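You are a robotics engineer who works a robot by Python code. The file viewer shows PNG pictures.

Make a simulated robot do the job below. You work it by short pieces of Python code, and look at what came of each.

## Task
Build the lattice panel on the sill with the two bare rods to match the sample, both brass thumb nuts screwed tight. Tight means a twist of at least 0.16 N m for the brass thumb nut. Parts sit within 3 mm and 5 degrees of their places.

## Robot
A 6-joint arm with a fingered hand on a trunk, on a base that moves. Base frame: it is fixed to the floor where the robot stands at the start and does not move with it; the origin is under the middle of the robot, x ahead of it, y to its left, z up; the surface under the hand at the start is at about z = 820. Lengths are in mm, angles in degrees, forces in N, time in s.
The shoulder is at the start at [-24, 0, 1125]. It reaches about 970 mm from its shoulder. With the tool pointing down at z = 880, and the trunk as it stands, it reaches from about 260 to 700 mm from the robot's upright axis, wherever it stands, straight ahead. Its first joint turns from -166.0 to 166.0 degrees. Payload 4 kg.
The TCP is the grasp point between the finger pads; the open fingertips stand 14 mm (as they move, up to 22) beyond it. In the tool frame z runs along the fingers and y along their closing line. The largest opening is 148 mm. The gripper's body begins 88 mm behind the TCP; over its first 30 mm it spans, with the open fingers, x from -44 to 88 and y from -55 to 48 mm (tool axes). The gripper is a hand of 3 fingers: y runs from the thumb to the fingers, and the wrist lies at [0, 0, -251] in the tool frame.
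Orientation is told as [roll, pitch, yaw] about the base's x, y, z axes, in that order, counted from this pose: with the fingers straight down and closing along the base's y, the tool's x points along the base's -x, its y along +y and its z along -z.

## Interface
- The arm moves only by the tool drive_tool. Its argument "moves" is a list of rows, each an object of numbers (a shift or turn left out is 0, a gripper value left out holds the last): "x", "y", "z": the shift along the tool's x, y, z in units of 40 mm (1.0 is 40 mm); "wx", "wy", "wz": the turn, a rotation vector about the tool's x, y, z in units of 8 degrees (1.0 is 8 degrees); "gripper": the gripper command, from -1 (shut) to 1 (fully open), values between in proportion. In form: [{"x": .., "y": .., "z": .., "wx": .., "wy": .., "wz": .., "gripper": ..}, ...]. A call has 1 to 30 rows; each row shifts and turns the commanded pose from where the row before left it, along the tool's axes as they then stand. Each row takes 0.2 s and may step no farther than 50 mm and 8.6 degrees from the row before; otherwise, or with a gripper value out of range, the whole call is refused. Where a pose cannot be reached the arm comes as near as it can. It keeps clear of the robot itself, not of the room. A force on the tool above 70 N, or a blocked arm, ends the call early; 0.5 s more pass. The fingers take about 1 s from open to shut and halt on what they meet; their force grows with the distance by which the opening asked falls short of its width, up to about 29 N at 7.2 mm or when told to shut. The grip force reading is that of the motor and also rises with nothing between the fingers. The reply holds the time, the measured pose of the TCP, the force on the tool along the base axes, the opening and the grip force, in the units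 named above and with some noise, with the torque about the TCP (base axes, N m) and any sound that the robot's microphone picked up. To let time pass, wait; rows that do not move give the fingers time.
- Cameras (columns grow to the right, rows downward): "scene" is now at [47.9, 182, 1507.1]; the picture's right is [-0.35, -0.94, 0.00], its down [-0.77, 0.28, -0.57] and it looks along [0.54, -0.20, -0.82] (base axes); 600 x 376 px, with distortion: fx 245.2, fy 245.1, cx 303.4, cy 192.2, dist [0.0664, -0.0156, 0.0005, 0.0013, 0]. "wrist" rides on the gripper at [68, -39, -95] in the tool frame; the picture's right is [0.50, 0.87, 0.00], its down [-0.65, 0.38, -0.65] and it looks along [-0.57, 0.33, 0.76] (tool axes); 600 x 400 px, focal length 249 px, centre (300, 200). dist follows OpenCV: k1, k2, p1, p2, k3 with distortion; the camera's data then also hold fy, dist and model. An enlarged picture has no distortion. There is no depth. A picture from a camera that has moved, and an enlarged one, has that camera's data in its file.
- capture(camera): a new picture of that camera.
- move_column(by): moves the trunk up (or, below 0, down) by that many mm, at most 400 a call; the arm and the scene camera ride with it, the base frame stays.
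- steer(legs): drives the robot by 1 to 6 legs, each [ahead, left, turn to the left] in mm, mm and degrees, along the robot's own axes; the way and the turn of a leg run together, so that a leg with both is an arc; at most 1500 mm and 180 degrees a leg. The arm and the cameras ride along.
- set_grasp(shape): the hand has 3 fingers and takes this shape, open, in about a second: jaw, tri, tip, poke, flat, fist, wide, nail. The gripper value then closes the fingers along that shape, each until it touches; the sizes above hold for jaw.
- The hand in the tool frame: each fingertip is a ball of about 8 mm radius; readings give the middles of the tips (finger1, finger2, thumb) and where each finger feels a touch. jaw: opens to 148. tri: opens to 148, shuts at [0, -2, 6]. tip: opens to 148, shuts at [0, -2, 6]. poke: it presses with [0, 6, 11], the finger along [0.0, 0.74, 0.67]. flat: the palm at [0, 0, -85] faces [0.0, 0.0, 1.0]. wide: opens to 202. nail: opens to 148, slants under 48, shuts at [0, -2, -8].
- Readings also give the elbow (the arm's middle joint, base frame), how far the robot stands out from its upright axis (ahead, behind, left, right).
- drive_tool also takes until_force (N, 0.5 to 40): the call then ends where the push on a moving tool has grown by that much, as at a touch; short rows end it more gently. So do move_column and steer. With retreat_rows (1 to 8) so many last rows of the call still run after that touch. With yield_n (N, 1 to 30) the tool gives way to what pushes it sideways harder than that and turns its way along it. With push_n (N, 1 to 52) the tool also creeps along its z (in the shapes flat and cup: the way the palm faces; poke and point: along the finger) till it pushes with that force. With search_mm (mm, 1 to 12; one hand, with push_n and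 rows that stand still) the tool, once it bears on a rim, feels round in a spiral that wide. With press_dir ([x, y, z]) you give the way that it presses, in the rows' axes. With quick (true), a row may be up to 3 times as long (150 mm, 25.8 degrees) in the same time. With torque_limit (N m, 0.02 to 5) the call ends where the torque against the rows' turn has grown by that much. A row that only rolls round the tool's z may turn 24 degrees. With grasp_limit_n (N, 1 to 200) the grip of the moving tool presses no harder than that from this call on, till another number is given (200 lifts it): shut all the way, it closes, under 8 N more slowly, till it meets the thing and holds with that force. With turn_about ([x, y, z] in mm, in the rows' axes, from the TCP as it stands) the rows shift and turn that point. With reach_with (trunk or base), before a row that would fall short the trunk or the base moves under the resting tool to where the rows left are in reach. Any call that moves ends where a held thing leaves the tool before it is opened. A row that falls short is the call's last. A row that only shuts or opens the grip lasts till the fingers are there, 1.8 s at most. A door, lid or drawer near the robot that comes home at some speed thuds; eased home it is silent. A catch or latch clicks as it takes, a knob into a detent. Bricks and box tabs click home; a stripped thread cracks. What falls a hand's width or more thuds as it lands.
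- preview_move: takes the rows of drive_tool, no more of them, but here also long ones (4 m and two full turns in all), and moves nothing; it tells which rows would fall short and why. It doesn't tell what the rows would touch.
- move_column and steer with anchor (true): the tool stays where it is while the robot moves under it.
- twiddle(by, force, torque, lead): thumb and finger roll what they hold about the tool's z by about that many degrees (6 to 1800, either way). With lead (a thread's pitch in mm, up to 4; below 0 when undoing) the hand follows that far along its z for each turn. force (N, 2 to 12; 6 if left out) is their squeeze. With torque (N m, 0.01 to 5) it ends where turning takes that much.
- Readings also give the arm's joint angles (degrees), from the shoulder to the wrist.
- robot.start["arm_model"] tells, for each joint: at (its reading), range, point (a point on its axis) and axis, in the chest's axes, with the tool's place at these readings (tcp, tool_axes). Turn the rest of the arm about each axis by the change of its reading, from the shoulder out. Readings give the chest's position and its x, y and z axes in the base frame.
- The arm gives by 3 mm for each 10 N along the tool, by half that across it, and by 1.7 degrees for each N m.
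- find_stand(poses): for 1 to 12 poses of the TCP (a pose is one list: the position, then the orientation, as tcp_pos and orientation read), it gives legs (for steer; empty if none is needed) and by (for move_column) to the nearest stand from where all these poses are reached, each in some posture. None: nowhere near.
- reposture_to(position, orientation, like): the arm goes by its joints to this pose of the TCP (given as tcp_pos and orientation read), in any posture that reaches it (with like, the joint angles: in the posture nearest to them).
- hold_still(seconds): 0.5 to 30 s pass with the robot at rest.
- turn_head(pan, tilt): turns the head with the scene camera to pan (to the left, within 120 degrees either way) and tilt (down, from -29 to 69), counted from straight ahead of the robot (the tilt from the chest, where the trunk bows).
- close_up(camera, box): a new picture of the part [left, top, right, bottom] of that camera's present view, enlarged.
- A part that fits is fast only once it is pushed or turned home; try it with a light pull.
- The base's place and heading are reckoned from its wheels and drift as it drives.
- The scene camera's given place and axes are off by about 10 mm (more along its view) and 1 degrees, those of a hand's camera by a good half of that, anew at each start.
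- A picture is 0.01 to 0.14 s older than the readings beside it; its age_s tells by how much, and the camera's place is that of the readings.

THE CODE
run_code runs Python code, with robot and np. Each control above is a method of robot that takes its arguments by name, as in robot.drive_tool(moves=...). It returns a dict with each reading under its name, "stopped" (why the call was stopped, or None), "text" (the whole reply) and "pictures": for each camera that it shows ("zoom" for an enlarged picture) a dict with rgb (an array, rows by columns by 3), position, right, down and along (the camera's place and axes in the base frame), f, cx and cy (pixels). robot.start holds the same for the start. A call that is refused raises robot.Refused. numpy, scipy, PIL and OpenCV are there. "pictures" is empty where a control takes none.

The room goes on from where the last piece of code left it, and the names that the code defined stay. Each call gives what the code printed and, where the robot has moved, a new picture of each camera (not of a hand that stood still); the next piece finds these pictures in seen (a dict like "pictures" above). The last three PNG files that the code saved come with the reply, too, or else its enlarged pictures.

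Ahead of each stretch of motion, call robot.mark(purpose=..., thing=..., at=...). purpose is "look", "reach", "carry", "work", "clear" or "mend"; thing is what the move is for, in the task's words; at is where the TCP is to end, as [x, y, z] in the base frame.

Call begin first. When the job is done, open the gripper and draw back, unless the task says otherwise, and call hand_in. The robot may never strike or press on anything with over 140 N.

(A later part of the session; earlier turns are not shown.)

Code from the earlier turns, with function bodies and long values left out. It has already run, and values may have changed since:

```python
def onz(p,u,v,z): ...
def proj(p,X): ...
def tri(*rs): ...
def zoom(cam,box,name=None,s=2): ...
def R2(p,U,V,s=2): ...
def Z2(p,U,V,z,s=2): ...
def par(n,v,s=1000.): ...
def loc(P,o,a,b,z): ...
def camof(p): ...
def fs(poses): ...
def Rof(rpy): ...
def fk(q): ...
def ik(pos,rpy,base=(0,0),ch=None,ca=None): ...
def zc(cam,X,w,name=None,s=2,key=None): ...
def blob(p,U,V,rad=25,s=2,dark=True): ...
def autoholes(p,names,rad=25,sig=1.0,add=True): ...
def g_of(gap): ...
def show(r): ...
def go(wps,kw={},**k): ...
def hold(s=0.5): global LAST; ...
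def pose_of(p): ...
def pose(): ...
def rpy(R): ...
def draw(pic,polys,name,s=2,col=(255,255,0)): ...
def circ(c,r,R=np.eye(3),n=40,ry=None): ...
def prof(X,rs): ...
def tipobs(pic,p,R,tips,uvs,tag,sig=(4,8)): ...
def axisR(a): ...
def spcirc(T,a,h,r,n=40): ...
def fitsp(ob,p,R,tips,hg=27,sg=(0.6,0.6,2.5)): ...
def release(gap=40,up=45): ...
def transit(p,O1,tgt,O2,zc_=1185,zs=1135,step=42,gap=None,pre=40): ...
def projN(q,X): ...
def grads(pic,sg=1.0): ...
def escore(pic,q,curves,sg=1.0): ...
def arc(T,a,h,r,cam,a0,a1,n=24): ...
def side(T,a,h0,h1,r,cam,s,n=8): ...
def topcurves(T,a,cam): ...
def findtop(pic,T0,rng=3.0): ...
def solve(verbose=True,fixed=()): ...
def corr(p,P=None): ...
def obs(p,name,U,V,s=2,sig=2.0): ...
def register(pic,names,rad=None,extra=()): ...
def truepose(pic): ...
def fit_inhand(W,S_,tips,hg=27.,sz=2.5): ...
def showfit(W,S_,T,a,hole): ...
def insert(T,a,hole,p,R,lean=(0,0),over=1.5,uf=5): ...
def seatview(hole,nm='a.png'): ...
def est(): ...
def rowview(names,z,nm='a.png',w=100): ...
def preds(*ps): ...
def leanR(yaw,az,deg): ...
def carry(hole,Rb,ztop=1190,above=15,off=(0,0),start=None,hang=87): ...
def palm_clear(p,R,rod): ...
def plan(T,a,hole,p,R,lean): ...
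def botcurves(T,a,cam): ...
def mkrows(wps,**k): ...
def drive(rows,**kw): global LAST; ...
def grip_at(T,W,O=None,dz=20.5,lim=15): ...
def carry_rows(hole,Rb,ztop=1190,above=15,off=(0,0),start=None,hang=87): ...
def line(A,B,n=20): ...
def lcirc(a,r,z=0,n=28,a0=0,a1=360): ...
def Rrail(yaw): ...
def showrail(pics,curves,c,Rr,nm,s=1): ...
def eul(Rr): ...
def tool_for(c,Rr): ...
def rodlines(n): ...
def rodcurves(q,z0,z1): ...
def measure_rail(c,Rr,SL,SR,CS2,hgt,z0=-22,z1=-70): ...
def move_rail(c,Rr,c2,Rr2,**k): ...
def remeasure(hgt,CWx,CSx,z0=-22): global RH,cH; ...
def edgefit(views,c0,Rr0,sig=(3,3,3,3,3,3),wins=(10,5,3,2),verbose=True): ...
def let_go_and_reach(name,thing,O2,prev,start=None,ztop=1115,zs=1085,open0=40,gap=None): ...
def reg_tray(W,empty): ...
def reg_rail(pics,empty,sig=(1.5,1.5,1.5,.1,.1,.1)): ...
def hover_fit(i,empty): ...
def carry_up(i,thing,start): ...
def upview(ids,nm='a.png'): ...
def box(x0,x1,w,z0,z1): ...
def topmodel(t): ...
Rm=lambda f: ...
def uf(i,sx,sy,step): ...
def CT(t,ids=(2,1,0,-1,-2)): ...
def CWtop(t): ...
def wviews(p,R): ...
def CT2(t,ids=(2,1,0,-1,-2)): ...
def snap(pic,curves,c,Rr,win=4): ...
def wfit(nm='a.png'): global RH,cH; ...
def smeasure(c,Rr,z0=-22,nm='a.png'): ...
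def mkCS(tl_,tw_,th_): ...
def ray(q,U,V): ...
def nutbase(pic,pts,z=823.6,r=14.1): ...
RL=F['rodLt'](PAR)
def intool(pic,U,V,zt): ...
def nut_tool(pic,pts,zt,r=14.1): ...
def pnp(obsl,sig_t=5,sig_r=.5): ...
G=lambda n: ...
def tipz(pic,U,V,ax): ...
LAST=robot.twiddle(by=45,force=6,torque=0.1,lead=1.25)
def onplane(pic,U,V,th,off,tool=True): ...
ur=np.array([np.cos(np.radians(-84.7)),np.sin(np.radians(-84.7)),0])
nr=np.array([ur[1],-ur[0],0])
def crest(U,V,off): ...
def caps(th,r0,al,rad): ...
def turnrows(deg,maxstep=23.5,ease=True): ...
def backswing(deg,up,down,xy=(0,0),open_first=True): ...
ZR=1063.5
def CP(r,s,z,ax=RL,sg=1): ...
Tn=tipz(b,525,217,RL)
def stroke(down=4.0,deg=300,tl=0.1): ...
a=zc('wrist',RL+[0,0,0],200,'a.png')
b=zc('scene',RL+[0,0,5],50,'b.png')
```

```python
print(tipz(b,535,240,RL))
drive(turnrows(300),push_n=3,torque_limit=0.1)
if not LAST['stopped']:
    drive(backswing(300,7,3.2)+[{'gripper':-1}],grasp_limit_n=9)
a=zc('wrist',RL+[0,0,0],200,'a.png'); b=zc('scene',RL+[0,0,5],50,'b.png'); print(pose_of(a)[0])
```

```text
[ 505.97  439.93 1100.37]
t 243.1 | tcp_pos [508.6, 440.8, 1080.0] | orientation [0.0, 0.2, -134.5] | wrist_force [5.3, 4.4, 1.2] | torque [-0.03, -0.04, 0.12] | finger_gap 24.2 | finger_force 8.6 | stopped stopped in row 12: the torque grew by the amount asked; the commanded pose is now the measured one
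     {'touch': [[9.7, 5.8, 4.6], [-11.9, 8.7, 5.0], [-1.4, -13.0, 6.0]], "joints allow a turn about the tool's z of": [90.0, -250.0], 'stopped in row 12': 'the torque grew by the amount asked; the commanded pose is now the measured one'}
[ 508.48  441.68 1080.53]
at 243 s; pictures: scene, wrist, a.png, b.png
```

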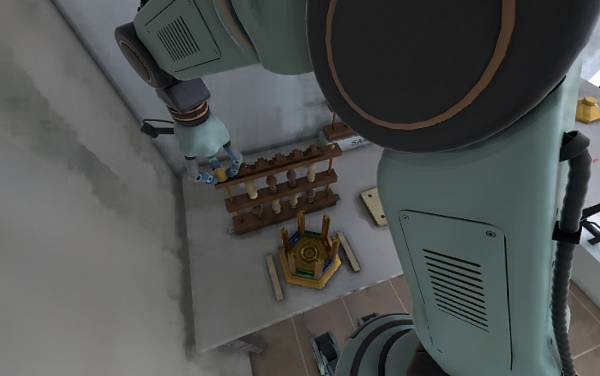

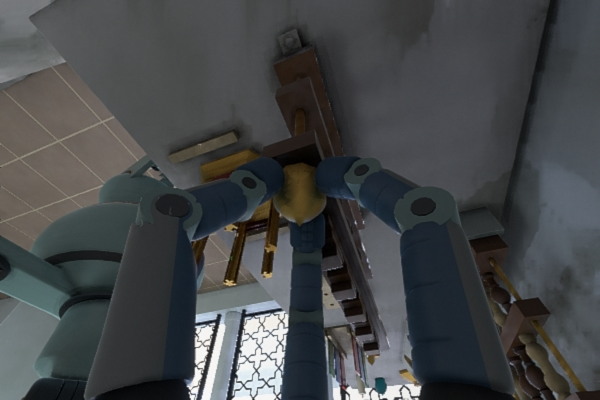

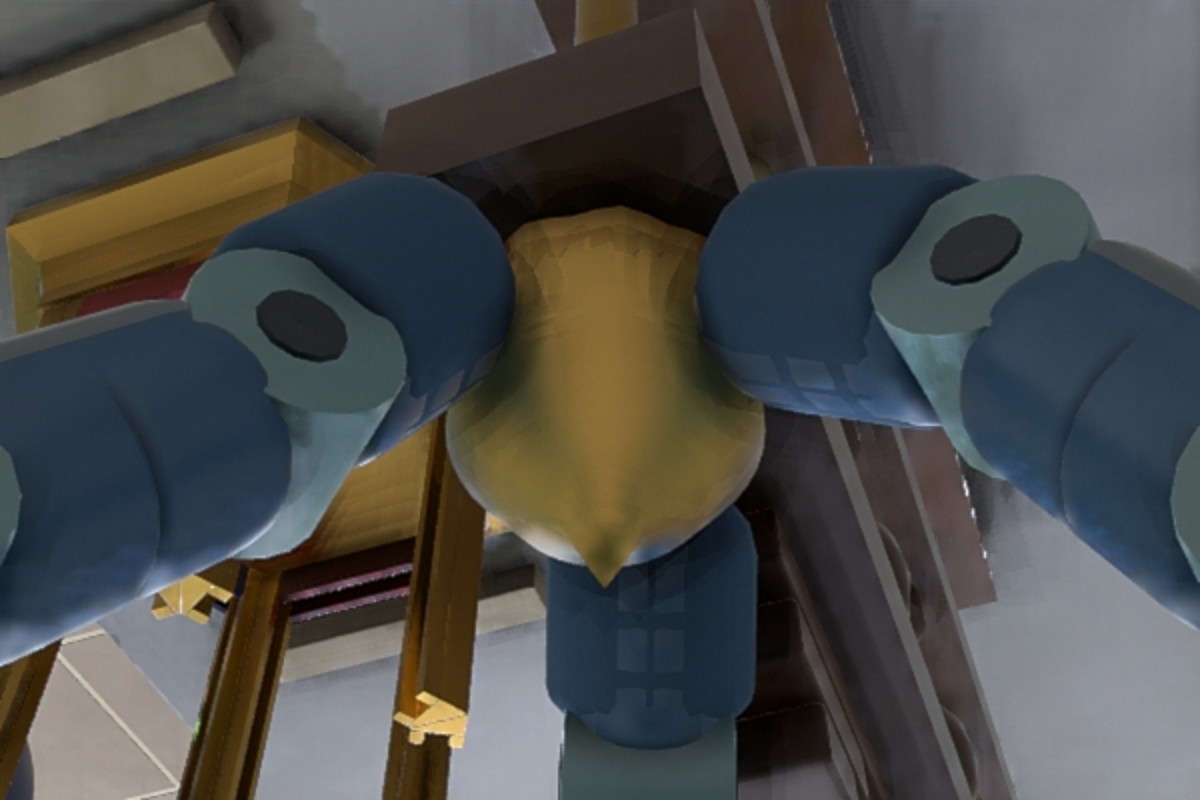

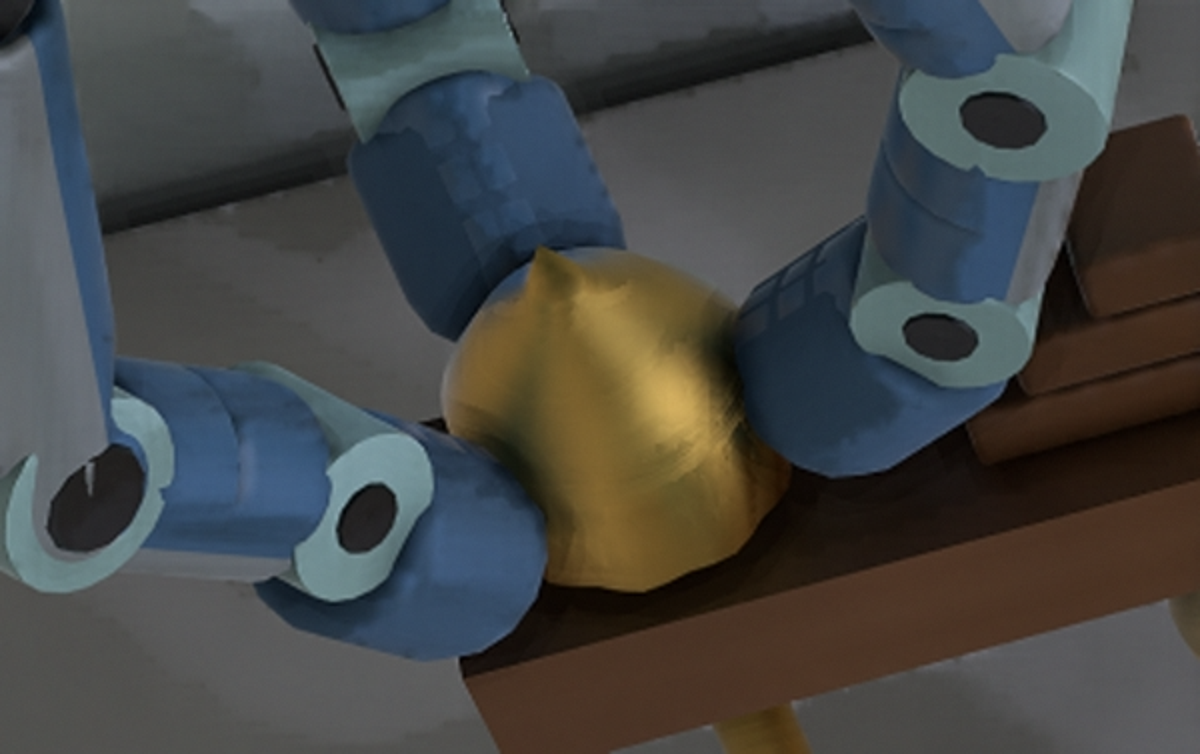

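```python
print(LAST['fingertips'])
print(tipz(b,542,247,RL))
for z in (1063.5,1064.5,1065.5,1066.5): print(z,np.linalg.norm(np.array([Z2(corr(b),U,V,z) for U,V in ((642,592),(737,552),(790,480))])[:,:2]-RL[:2],axis=1))
c=zc('scene',CP(28,5,8),24,'c.png')
d=zc('wrist',CP(30,0,10),90,'a.png')
draw(b,[circ([RL[0],RL[1],1063.5],14.1)],'b.png');
```

```text
[[14.7, 6.9, 5.3], [-16.3, 13.1, 4.8], [0.5, -18.7, 4.6]]
[ 506.01  439.81 1099.36]
1063.5 [11.68 11.76 13.09]
1064.5 [12.49 12.54 13.42]
1065.5 [13.3  13.33 13.79]
1066.5 [14.11 14.13 14.2 ]
at 243 s; pictures: c.png, a.png, b.png
```

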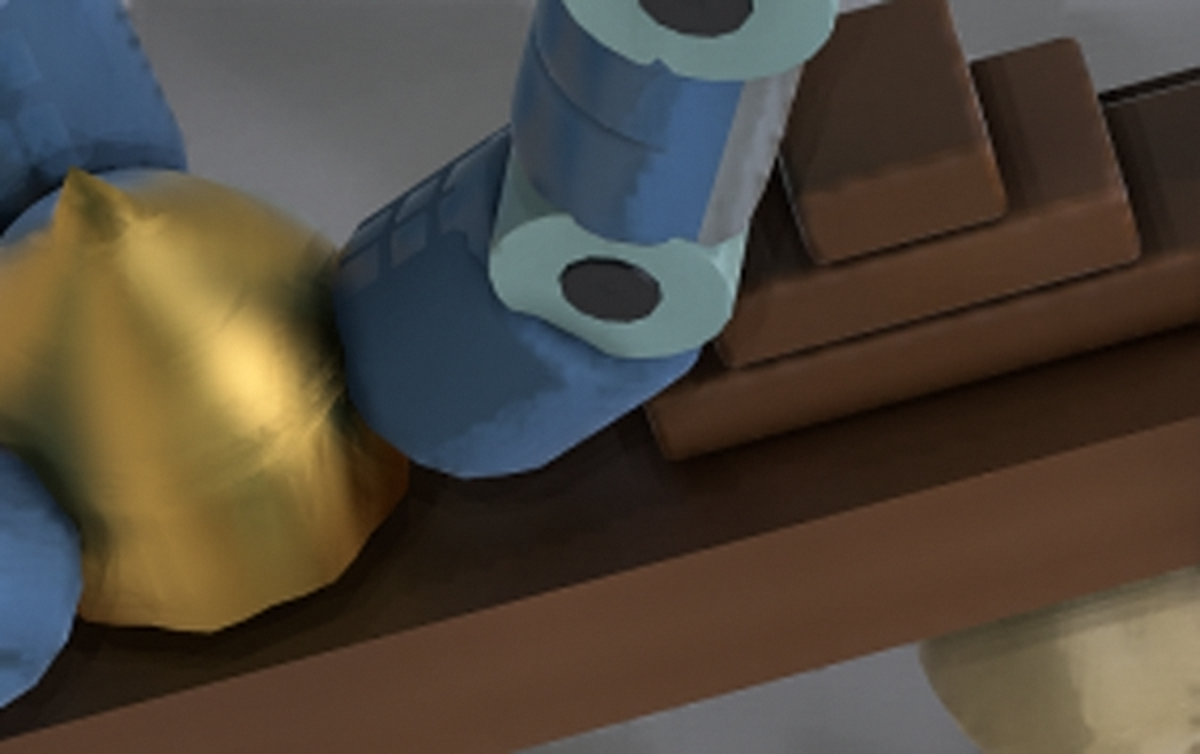

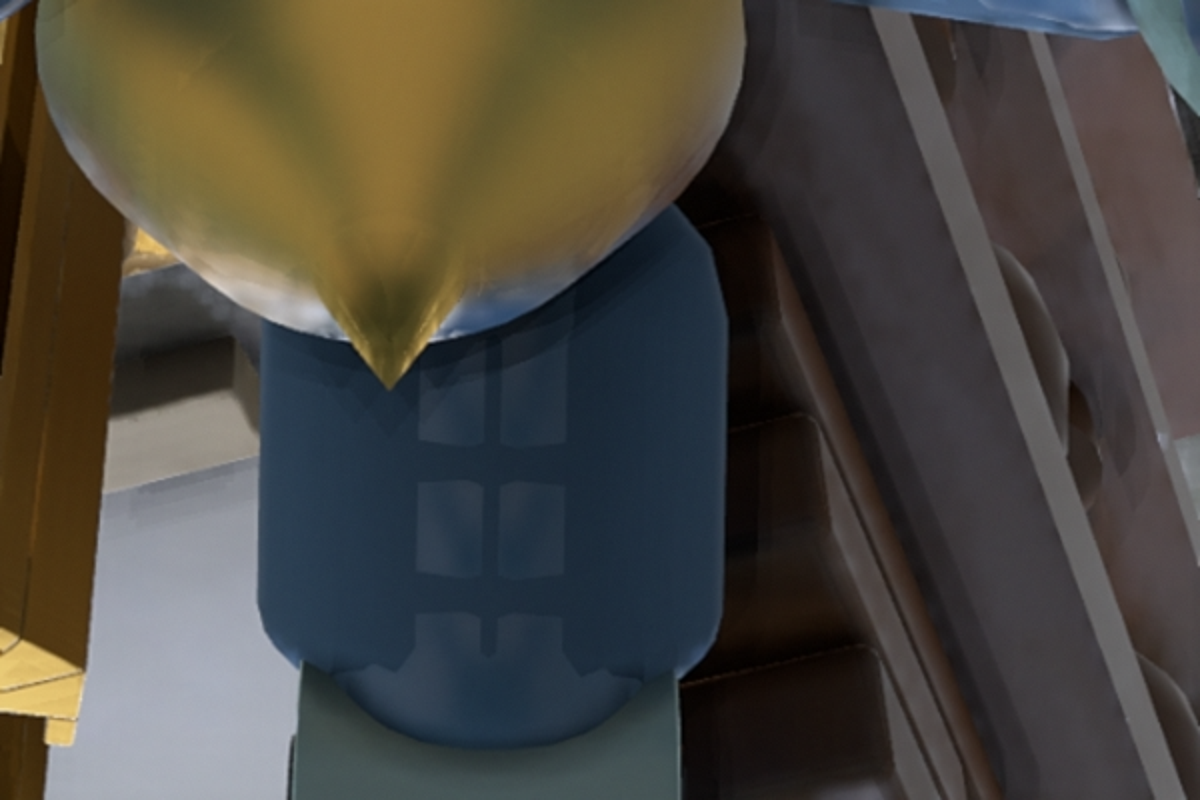

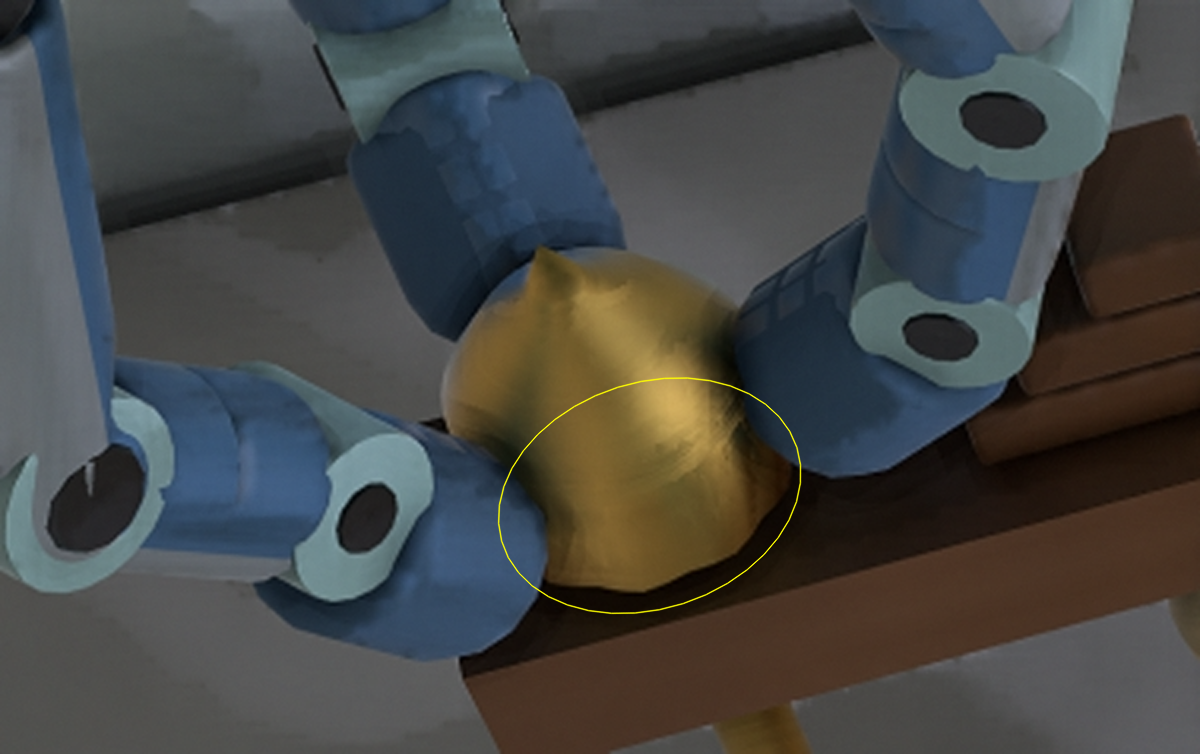

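```python
robot.mark(purpose='mend',thing='brass thumb nut (first): regrip higher, off the crest',at=[506.2,439.5,1085.3])
p,R=pose(); dxy=R.T@np.array([-1.9,-1.3,0])
rows=[dict(z=-3/40,gripper=g_of(33)),dict(z=-4.5/40,x=float(dxy[0]/40),y=float(dxy[1]/40)),dict(wz=-1.0)]
drive(rows); print(LAST['fingertips'])
if not LAST['stopped'] and np.linalg.norm(LAST['wrist_force'])<4:
    drive(turnrows(-(229.5-16),ease=False)+[dict(z=2.0/40,wz=-1.0)],torque_limit=0.15)
a=zc('wrist',RL+[0,0,0],200,'a.png'); b=zc('scene',RL+[0,0,5],50,'b.png'); print(pose_of(a)[0])
```

```text
t 244.1 | tcp_pos [502.2, 437.7, 1089.4] | orientation [0.1, 0.2, -126.3] | wrist_force [0.3, 0.2, -0.3] | torque [0.0, -0.01, -0.03] | finger_gap 32.7 | finger_force 0.1 | stopped None
     {'touch': [[14.5, 7.9, 8.5], None, None], "joints allow a turn about the tool's z of": [90.0, -240.0]}
[[19.7, 9.2, 4.6], [-19.6, 13.7, 5.3], [-0.1, -23.0, 5.9]]
t 246.6 | tcp_pos [505.5, 439.5, 1085.1] | orientation [0.2, 0.0, 95.3] | wrist_force [0.3, 0.2, -0.4] | torque [0.0, 0.01, -0.02] | finger_gap 34.3 | finger_force 0.1 | stopped None
     {"joints allow a turn about the tool's z of": [320.0, -20.0]}
[ 504.43  436.98 1084.41]
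at 247 s; pictures: scene, wrist, a.png, b.png
```

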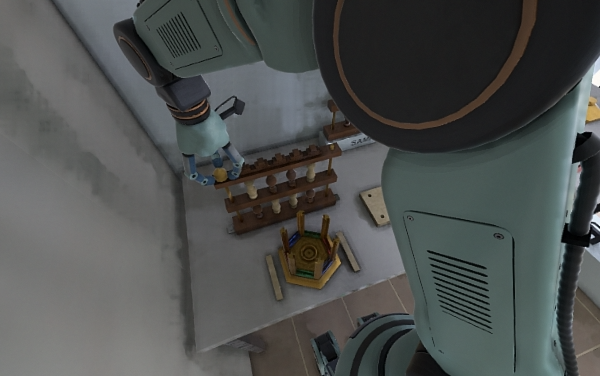

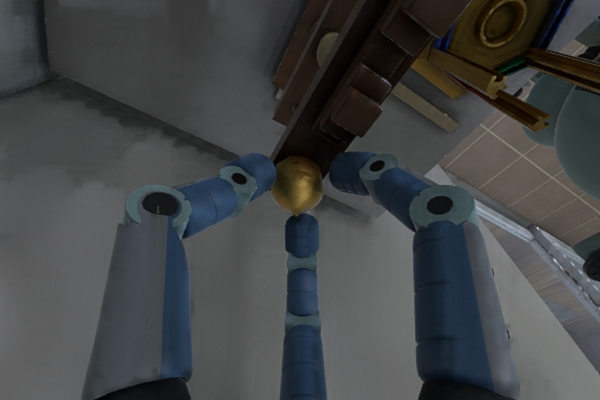

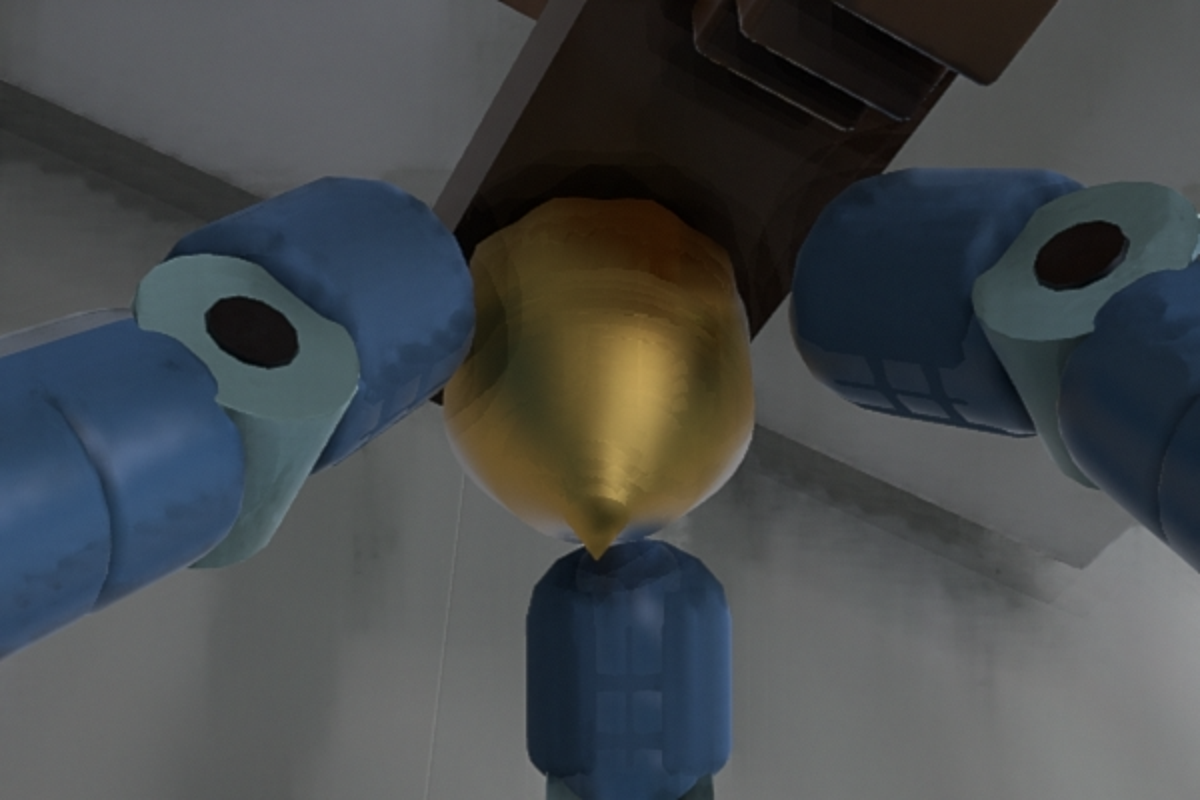

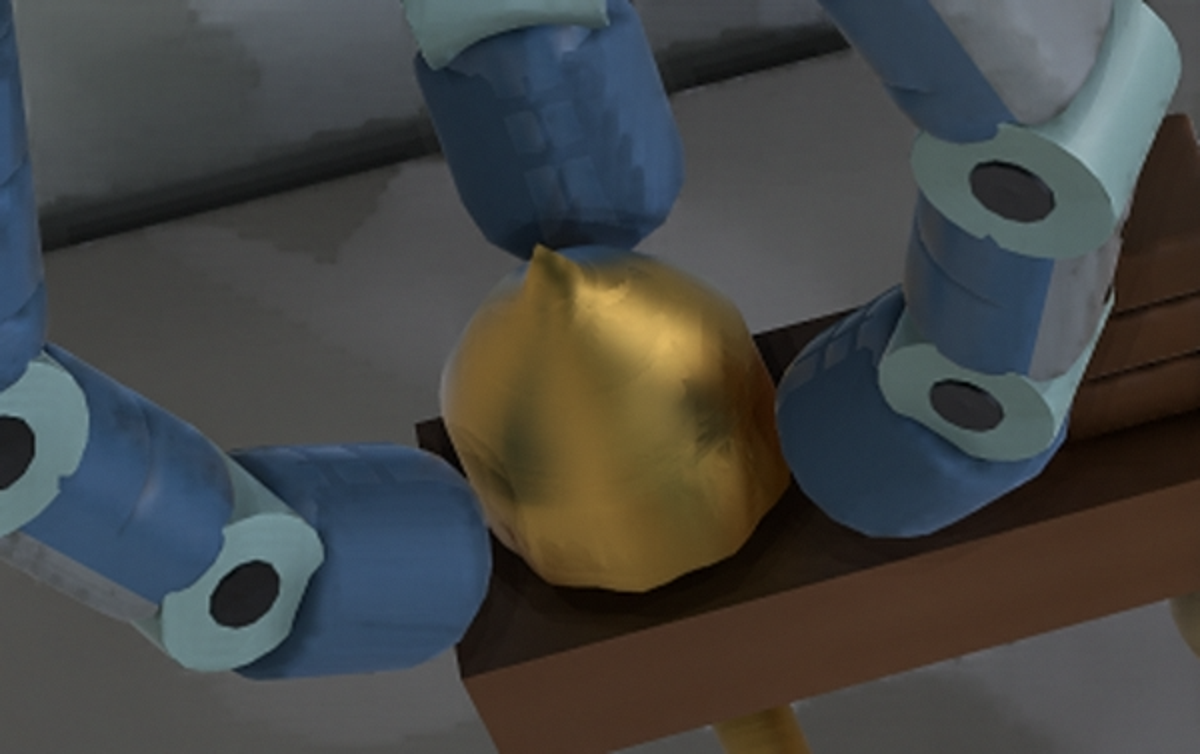

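```python
def handpose(a,tipuv,ztip,cr):
    names=[(30.5,-7.7,8),(30.5,7.7,8),(36.6,7.7,15.7),(44.5,7.7,23.7)]
    o=[(a,[RL[0],RL[1],ztip],*tipuv,1.5)]+[(a,CP(*n_),*uv,2.5) for n_,uv in zip(names,cr) if uv]
    return pnp(o,sig_t=3,sig_r=.15)
ph,Rh=handpose(a,(597,560),1099.4,[(695,49),(849,129),(906,119),(990,84)])
print(ph,rpy(Rh),'nut axis in tool',Rh.T@(np.array([RL[0],RL[1],1066.5])-ph))
print(nut_tool(a,[(473,247),(553,198),(652,200),(728,254)],ph[2]-1066.5))
# hand from the scene: the two distal joint discs
for z in (1083,1085,1087):
    J=[Z2(corr(b),U,V,z+13) for U,V in ((245,594),(966,405))]; print(z,np.round(J,1), np.mean(J,0))
```

```text
dx [-1.44  1.55  0.51 -0.13  0.16 -0.26] res [-1.9 -1.3  0.2 -0.1  0.9  1.4  1.   0.2  0.9  0.8] sd [0.18 0.18 0.34 0.14 0.14 0.13]
[ 502.99  438.53 1084.91] [ 0.21  0.13 95.16] nut axis in tool [-1.37 -3.13 18.4 ]
(array([-1.22, -3.03, 18.41]), array([9.26, 9.02, 9.25]))
1083 [[ 475.5  467.6 1096. ]
 [ 481.   405.1 1096. ]] [ 478.27  436.32 1096.  ]
1085 [[ 473.8  466.9 1098. ]
 [ 479.3  404.7 1098. ]] [ 476.55  435.85 1098.  ]
1087 [[ 472.1  466.3 1100. ]
 [ 477.6  404.4 1100. ]] [ 474.83  435.38 1100.  ]
at 247 s; pictures: none, as the robot has not moved
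```

```python
robot.mark(purpose='work',thing='brass thumb nut (first): screw tight',at=[506,440,1083])
drive([dict(x=-1.1/40,y=-2.5/40,z=-0.7/40),{'gripper':-1}],grasp_limit_n=9)
a=zc('wrist',RL+[0,0,0],200,'a.png'); b=zc('scene',RL+[0,0,5],50,'b.png'); print(pose_of(a)[0],LAST['fingertips'])
```

```text
t 248.1 | tcp_pos [506.5, 439.0, 1087.0] | orientation [0.1, 0.0, 95.0] | wrist_force [0.3, -0.4, 0.6] | torque [0.01, 0.0, 0.01] | finger_gap 25.5 | finger_force 5.0 | stopped None
     {'touch': [[10.6, 6.0, 7.9], [-12.8, 7.7, 7.5], [-0.2, -13.4, 8.3]], "joints allow a turn about the tool's z of": [320.0, -20.0]}
[ 506.36  439.44 1087.16] [[14.1, 9.3, 4.7], [-16.7, 9.6, 4.7], [0.4, -19.1, 5.2]]
at 248 s; pictures: scene, wrist, a.png, b.png
```

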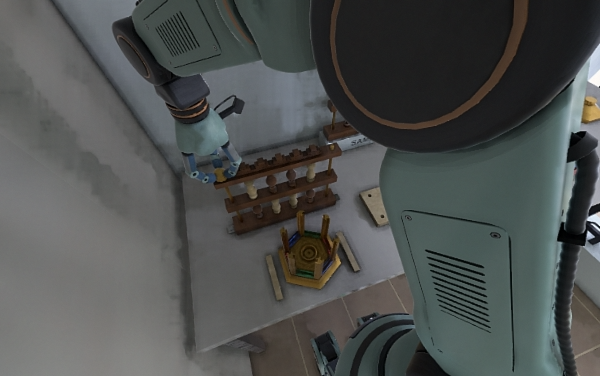

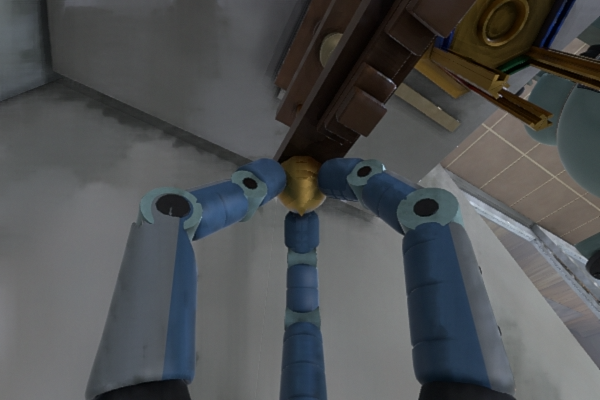

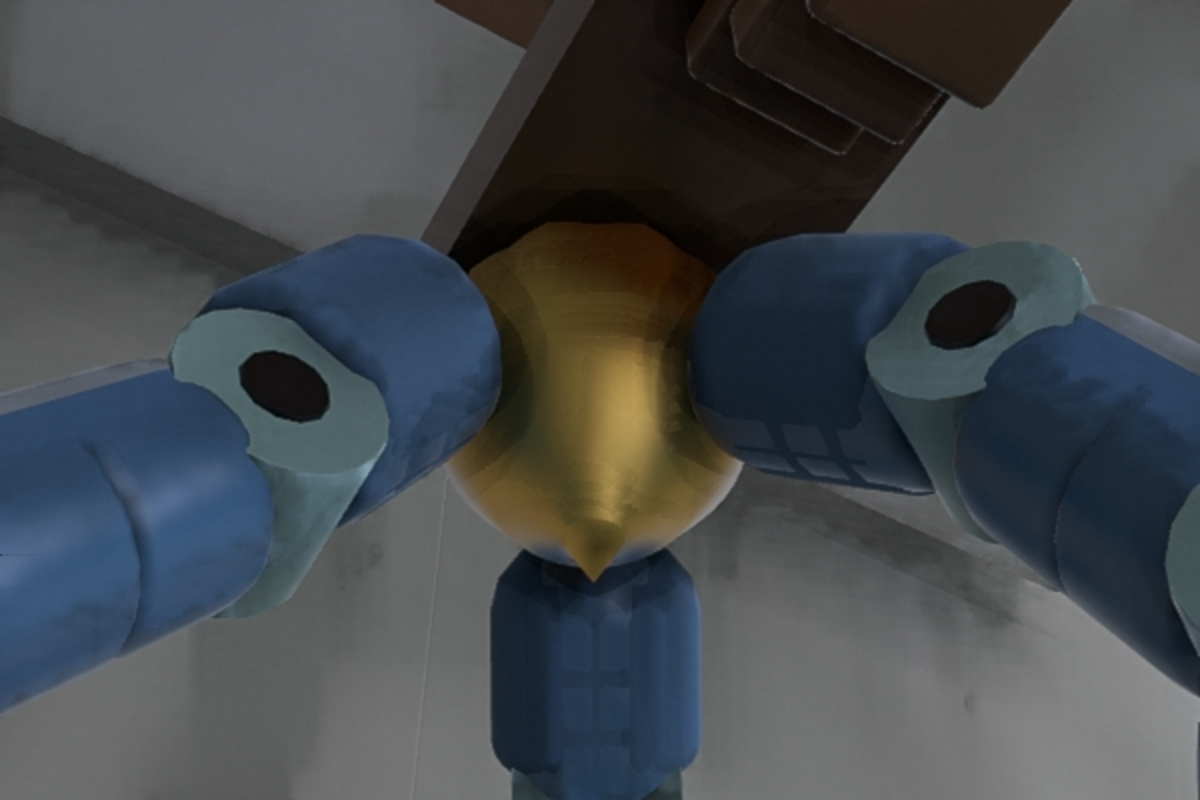

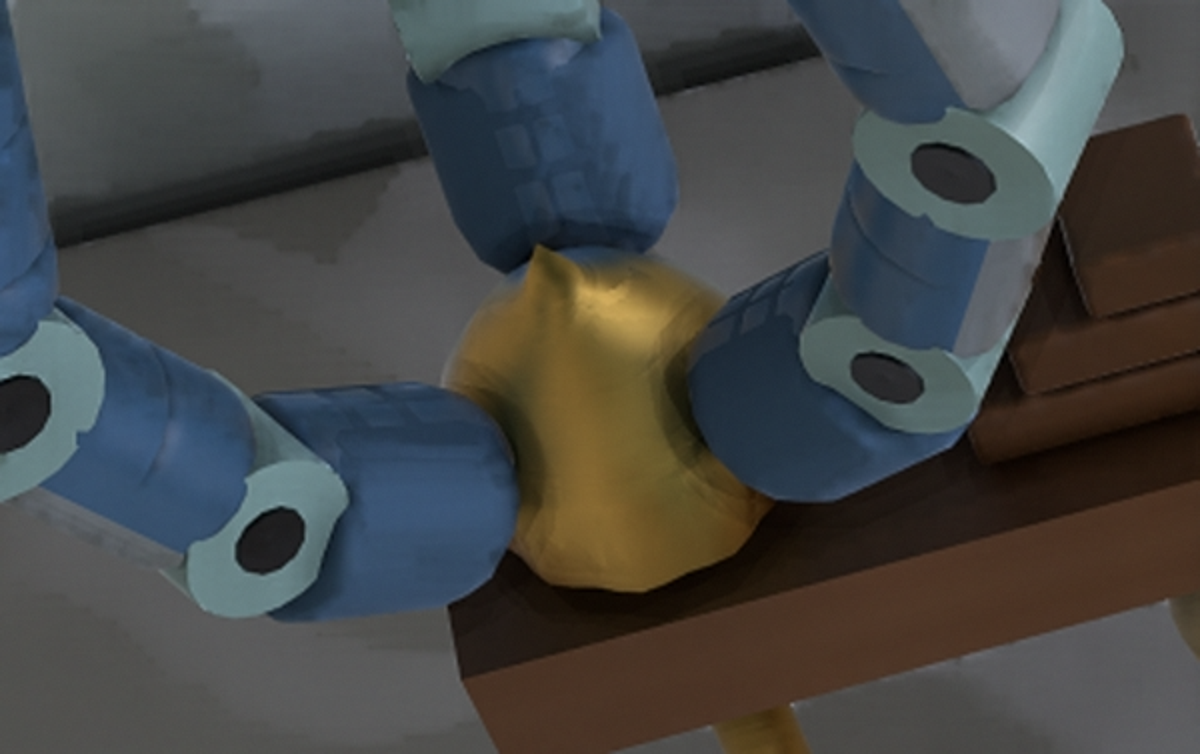

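```python
for i in range(2):
    drive(turnrows(300),push_n=3,torque_limit=0.1)
    if LAST['stopped']: break
    drive(backswing(300,5,3.5)+[{'gripper':-1}],grasp_limit_n=9)
a=zc('wrist',RL+[0,0,0],200,'a.png'); b=zc('scene',RL+[0,0,5],50,'b.png'); print(pose_of(a)[0],LAST['fingertips'])
```

```text
t 251.6 | tcp_pos [506.5, 439.2, 1089.5] | orientation [-0.1, -0.2, 155.0] | wrist_force [0.5, 1.6, 3.4] | torque [0.02, -0.03, 0.04] | finger_gap 23.1 | finger_force 4.8 | stopped None
     {'touch': [[10.0, 5.1, 9.2], [-10.9, 6.1, 9.4], [-0.2, -10.6, 8.2]], "joints allow a turn about the tool's z of": [20.0, -320.0]}
t 256.9 | tcp_pos [506.5, 439.9, 1091.1] | orientation [0.1, 0.0, 95.1] | wrist_force [1.3, -0.3, 1.6] | torque [0.01, -0.02, -0.02] | finger_gap 17.8 | finger_force 4.3 | stopped None
     {'touch': [[9.2, 4.8, 10.2], [-11.0, 7.3, 9.9], [0.4, -12.0, 10.0]], "joints allow a turn about the tool's z of": [320.0, -20.0]}
t 260.2 | tcp_pos [507.6, 439.6, 1097.8] | orientation [-0.1, 0.1, 154.8] | wrist_force [-1.3, 0.3, 5.0] | torque [0.05, 0.05, -0.01] | finger_gap 15.3 | finger_force 4.9 | stopped None
     {'touch': [[6.6, 1.8, 10.7], [-8.4, 5.8, 12.9], [0.4, -7.3, 7.4]], "joints allow a turn about the tool's z of": [20.0, -320.0]}
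t 266.1 | tcp_pos [506.1, 439.9, 1098.6] | orientation [0.2, -0.1, 95.0] | wrist_force [-1.6, 0.0, 1.9] | torque [0.01, 0.06, -0.04] | finger_gap 9.5 | finger_force 4.7 | stopped None
     {'touch': [[7.9, 2.8, 12.9], [-7.9, 6.3, 13.8], [0.6, -6.0, 9.6]], "joints allow a turn about the tool's z of": [320.0, -20.0]}
[ 506.1   439.29 1097.13] [[10.8, 6.5, 5.2], [-12.0, 6.4, 6.5], [-0.4, -11.0, 5.0]]
at 266 s; pictures: scene, wrist, a.png, b.png
```

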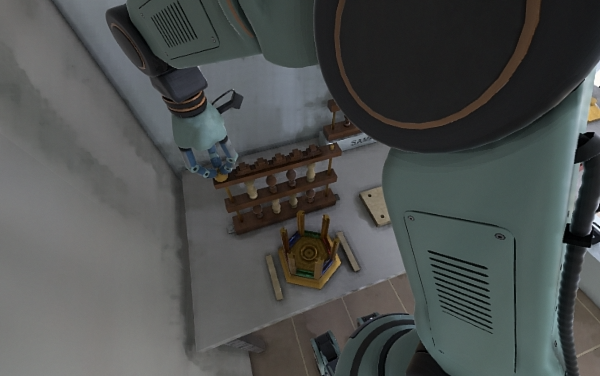

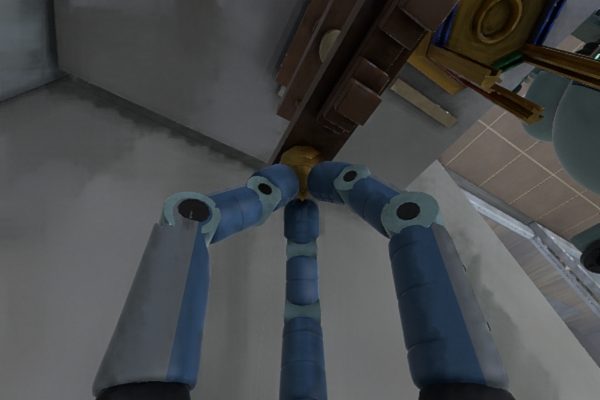

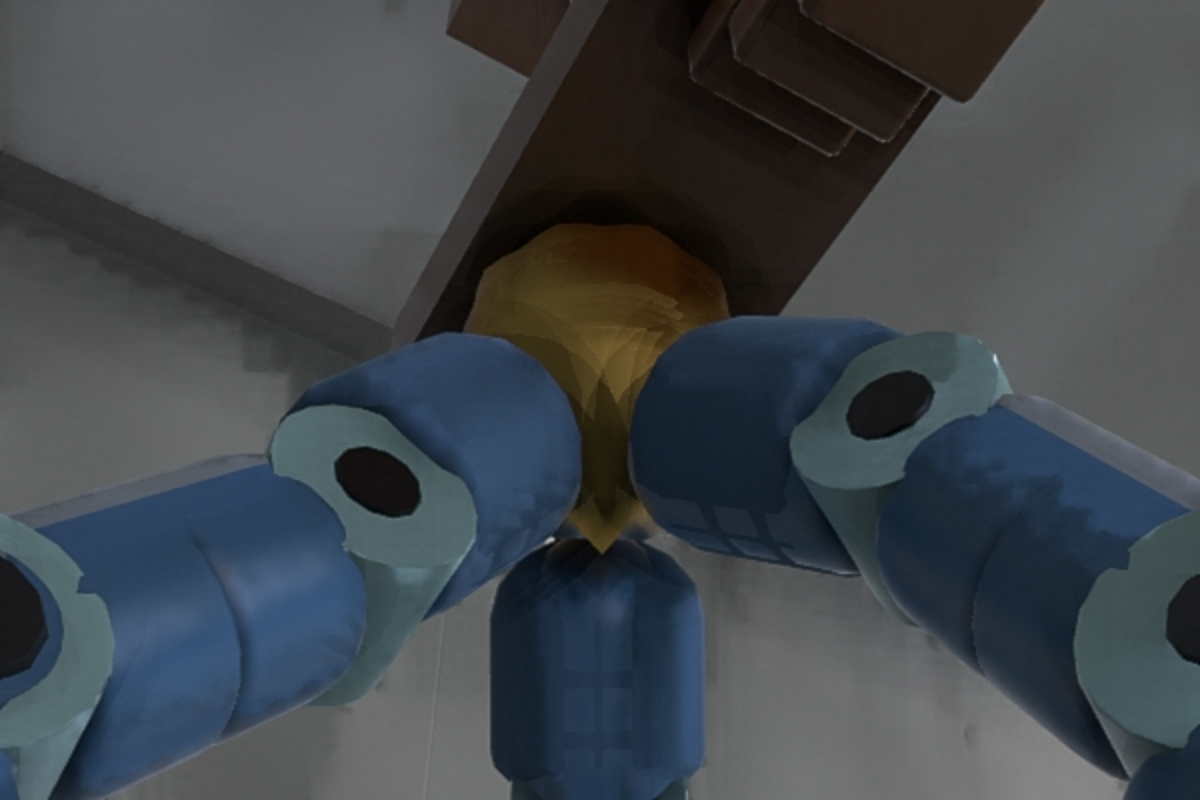

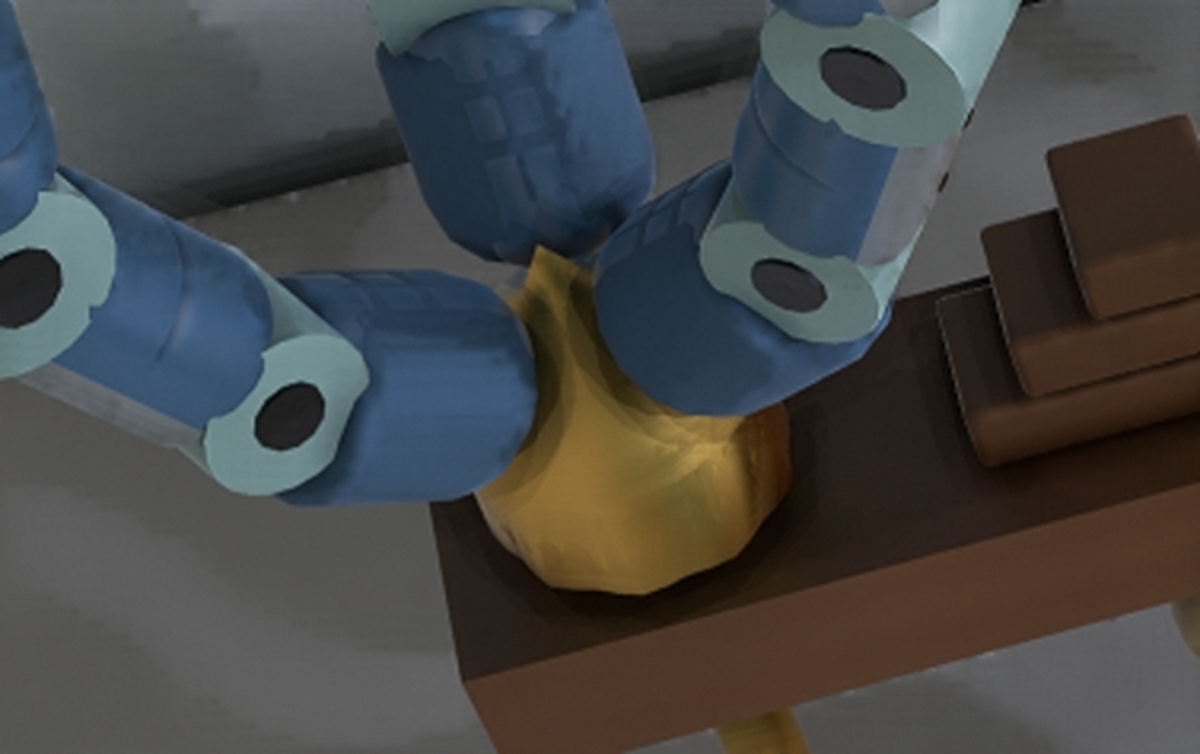

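```python
sb=zoom('scene',[341-25,63-16,341+25,63+16]); sb['cam']='s'; sb['key']=b['key']; qs=corr(sb)
def railnut(q,far,near,tip,zs):
    for z in zs:
        A,B=Z2(q,*far,z),Z2(q,*near,z); w=np.linalg.norm(A-B); e=(A-B)/w; al=np.array([e[1],-e[0],0]); M=(A+B)/2
        o,d=R2(q,*tip); t=((M-o)@e)/(d@e); X=o+d*t
        print(z,'rail width',round(w,1),'tip along rail',round((X-M)@al,1),'tip over rail',round(X[2]-z,2),'scaled to 32.2:',round((X[2]-z)*32.2/w,2))
print('sample'); railnut(qs,(357,490),(463,631),(602,214),(1120,1126,1130))
print('mine'); railnut(corr(b),(419,426),(466,682),(540,245),(1063.5,))
```

```text
sample
1120 rail width 32.1 tip along rail 20.0 tip over rail 36.55 scaled to 32.2: 36.65
1126 rail width 31.6 tip along rail 19.7 tip over rail 35.98 scaled to 32.2: 36.65
1130 rail width 31.3 tip along rail 19.5 tip over rail 35.6 scaled to 32.2: 36.65
mine
1063.5 rail width 32.0 tip along rail 19.8 tip over rail 36.33 scaled to 32.2: 36.52
at 266 s; pictures: 773_zoom.png
```

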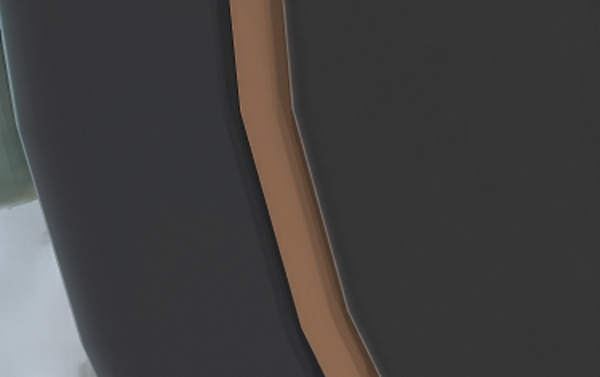

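```python
robot.mark(purpose='work',thing='brass thumb nut (first): screw tight',at=[506,440,1080])
drive([{'gripper':g_of(36)},dict(z=6/40,wz=0.45),dict(z=7/40,wz=0.5),dict(z=4/40,wz=0.3),{'gripper':-1}],grasp_limit_n=26)
def mt(n=12):
    T=[];Fo=[]
    for _ in range(n):
        r=robot.capture(camera='wrist'); 
        if 'torque' not in r: return None
        T.append(r['torque']);Fo.append(r['wrist_force'])
    return np.mean(T,0).round(3),np.std(T,0).round(3),np.mean(Fo,0).round(2),r['t']
a=zc('wrist',RL+[0,0,0],200,'a.png'); b=zc('scene',RL+[0,0,5],50,'b.png'); print(pose_of(a)[0],LAST['fingertips'])
print(list(robot.capture(camera='wrist').keys()))
```

```text
t 269.2 | tcp_pos [506.8, 438.9, 1079.1] | orientation [0.2, -0.1, 85.2] | wrist_force [0.3, 1.8, -0.5] | torque [0.04, 0.0, 0.0] | finger_gap 21.3 | finger_force 18.3 | stopped None
     {'touch': [[11.7, 7.3, 6.1], [-12.4, 7.6, 6.0], [0.4, -13.1, 6.0]], "joints allow a turn about the tool's z of": [310.0, -30.0]}
[ 506.69  438.56 1080.99] [[15.5, 10.2, 5.2], [-16.0, 10.2, 6.1], [0.0, -17.4, 5.4]]
['stopped', 'text', 'taken', 'pictures']
at 269 s; pictures: scene, wrist, a.png, b.png
```

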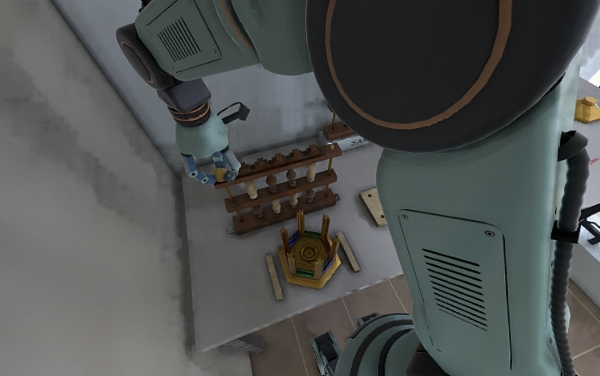

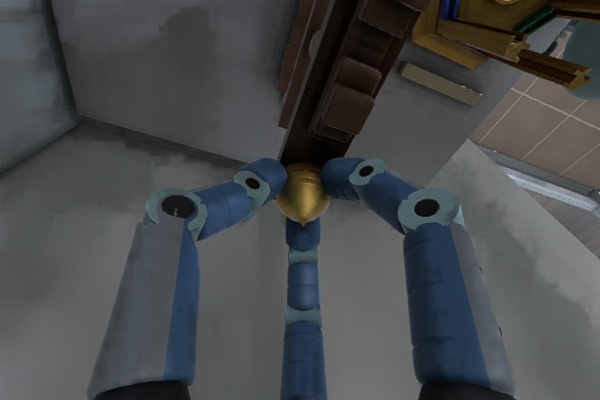

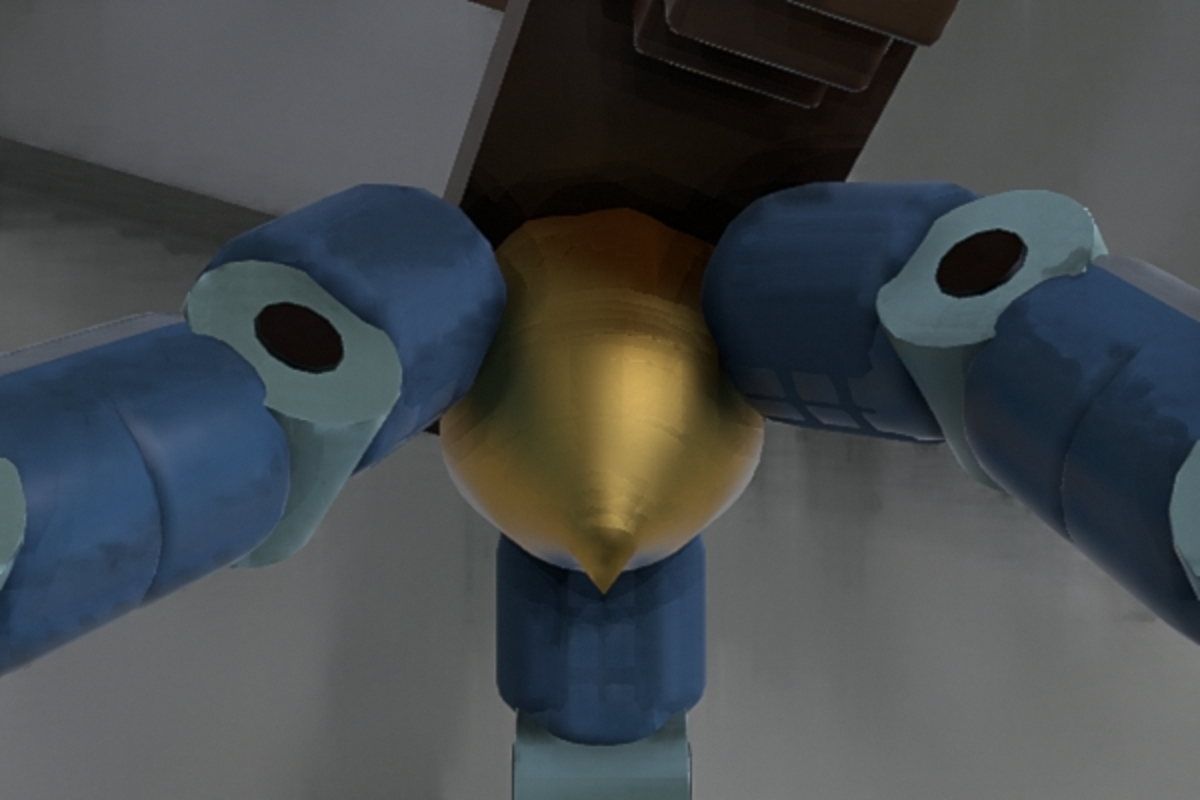

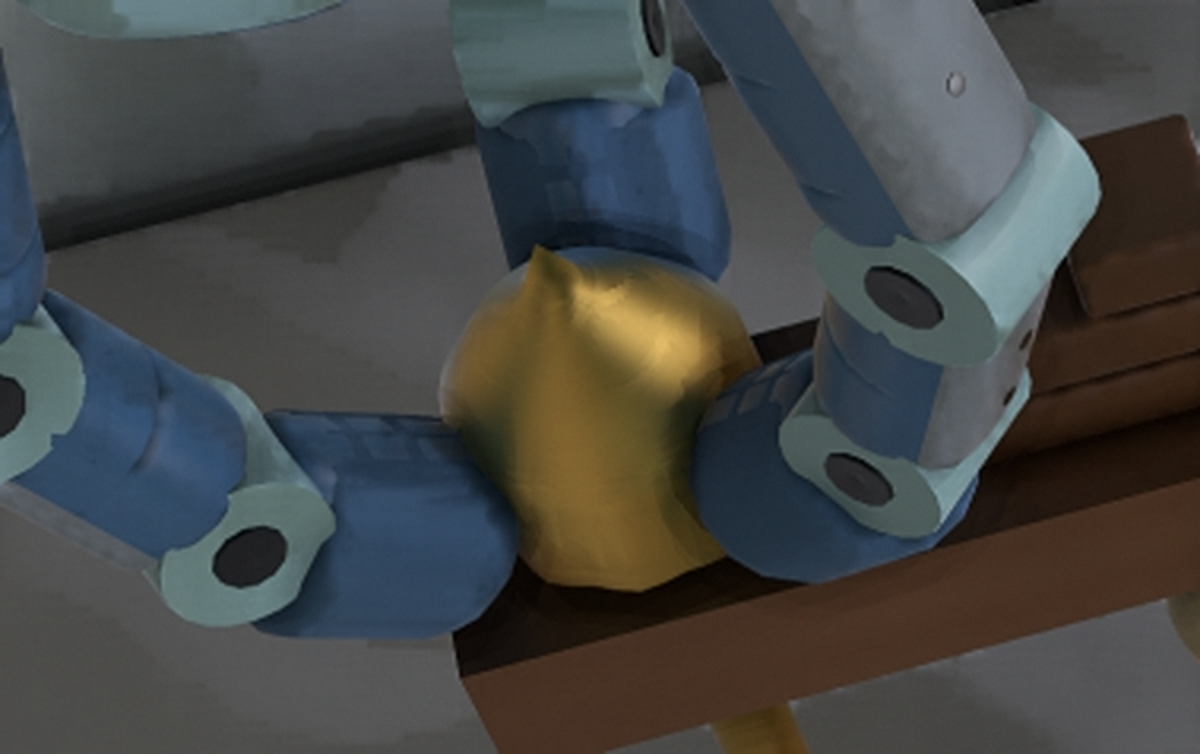

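```python
drive([dict(wz=2/8) for _ in range(21)],torque_limit=0.23)
print(LAST['fingertips'])
a=zc('wrist',RL+[0,0,0],200,'a.png'); b=zc('scene',RL+[0,0,5],50,'b.png'); print(pose_of(a)[0])
```

```text
t 271.0 | tcp_pos [507.1, 440.5, 1078.8] | orientation [0.0, 0.0, 77.0] | wrist_force [0.6, 2.5, 0.1] | torque [-0.06, 0.03, 0.21] | finger_gap 21.9 | finger_force 25.9 | stopped stopped in row 5: the torque grew by the amount asked; the commanded pose is now the measured one
     {'touch': [[14.7, 5.0, 4.7], [-11.1, 7.9, 4.1], [0.9, -13.1, 4.1]], "joints allow a turn about the tool's z of": [300.0, -40.0], 'stopped in row 5': 'the torque grew by the amount asked; the commanded pose is now the measured one'}
[[17.4, 8.2, 5.0], [-14.0, 11.0, 4.7], [0.0, -17.4, 5.4]]
[ 507.05  441.72 1079.85]
at 271 s; pictures: scene, wrist, a.png, b.png
```

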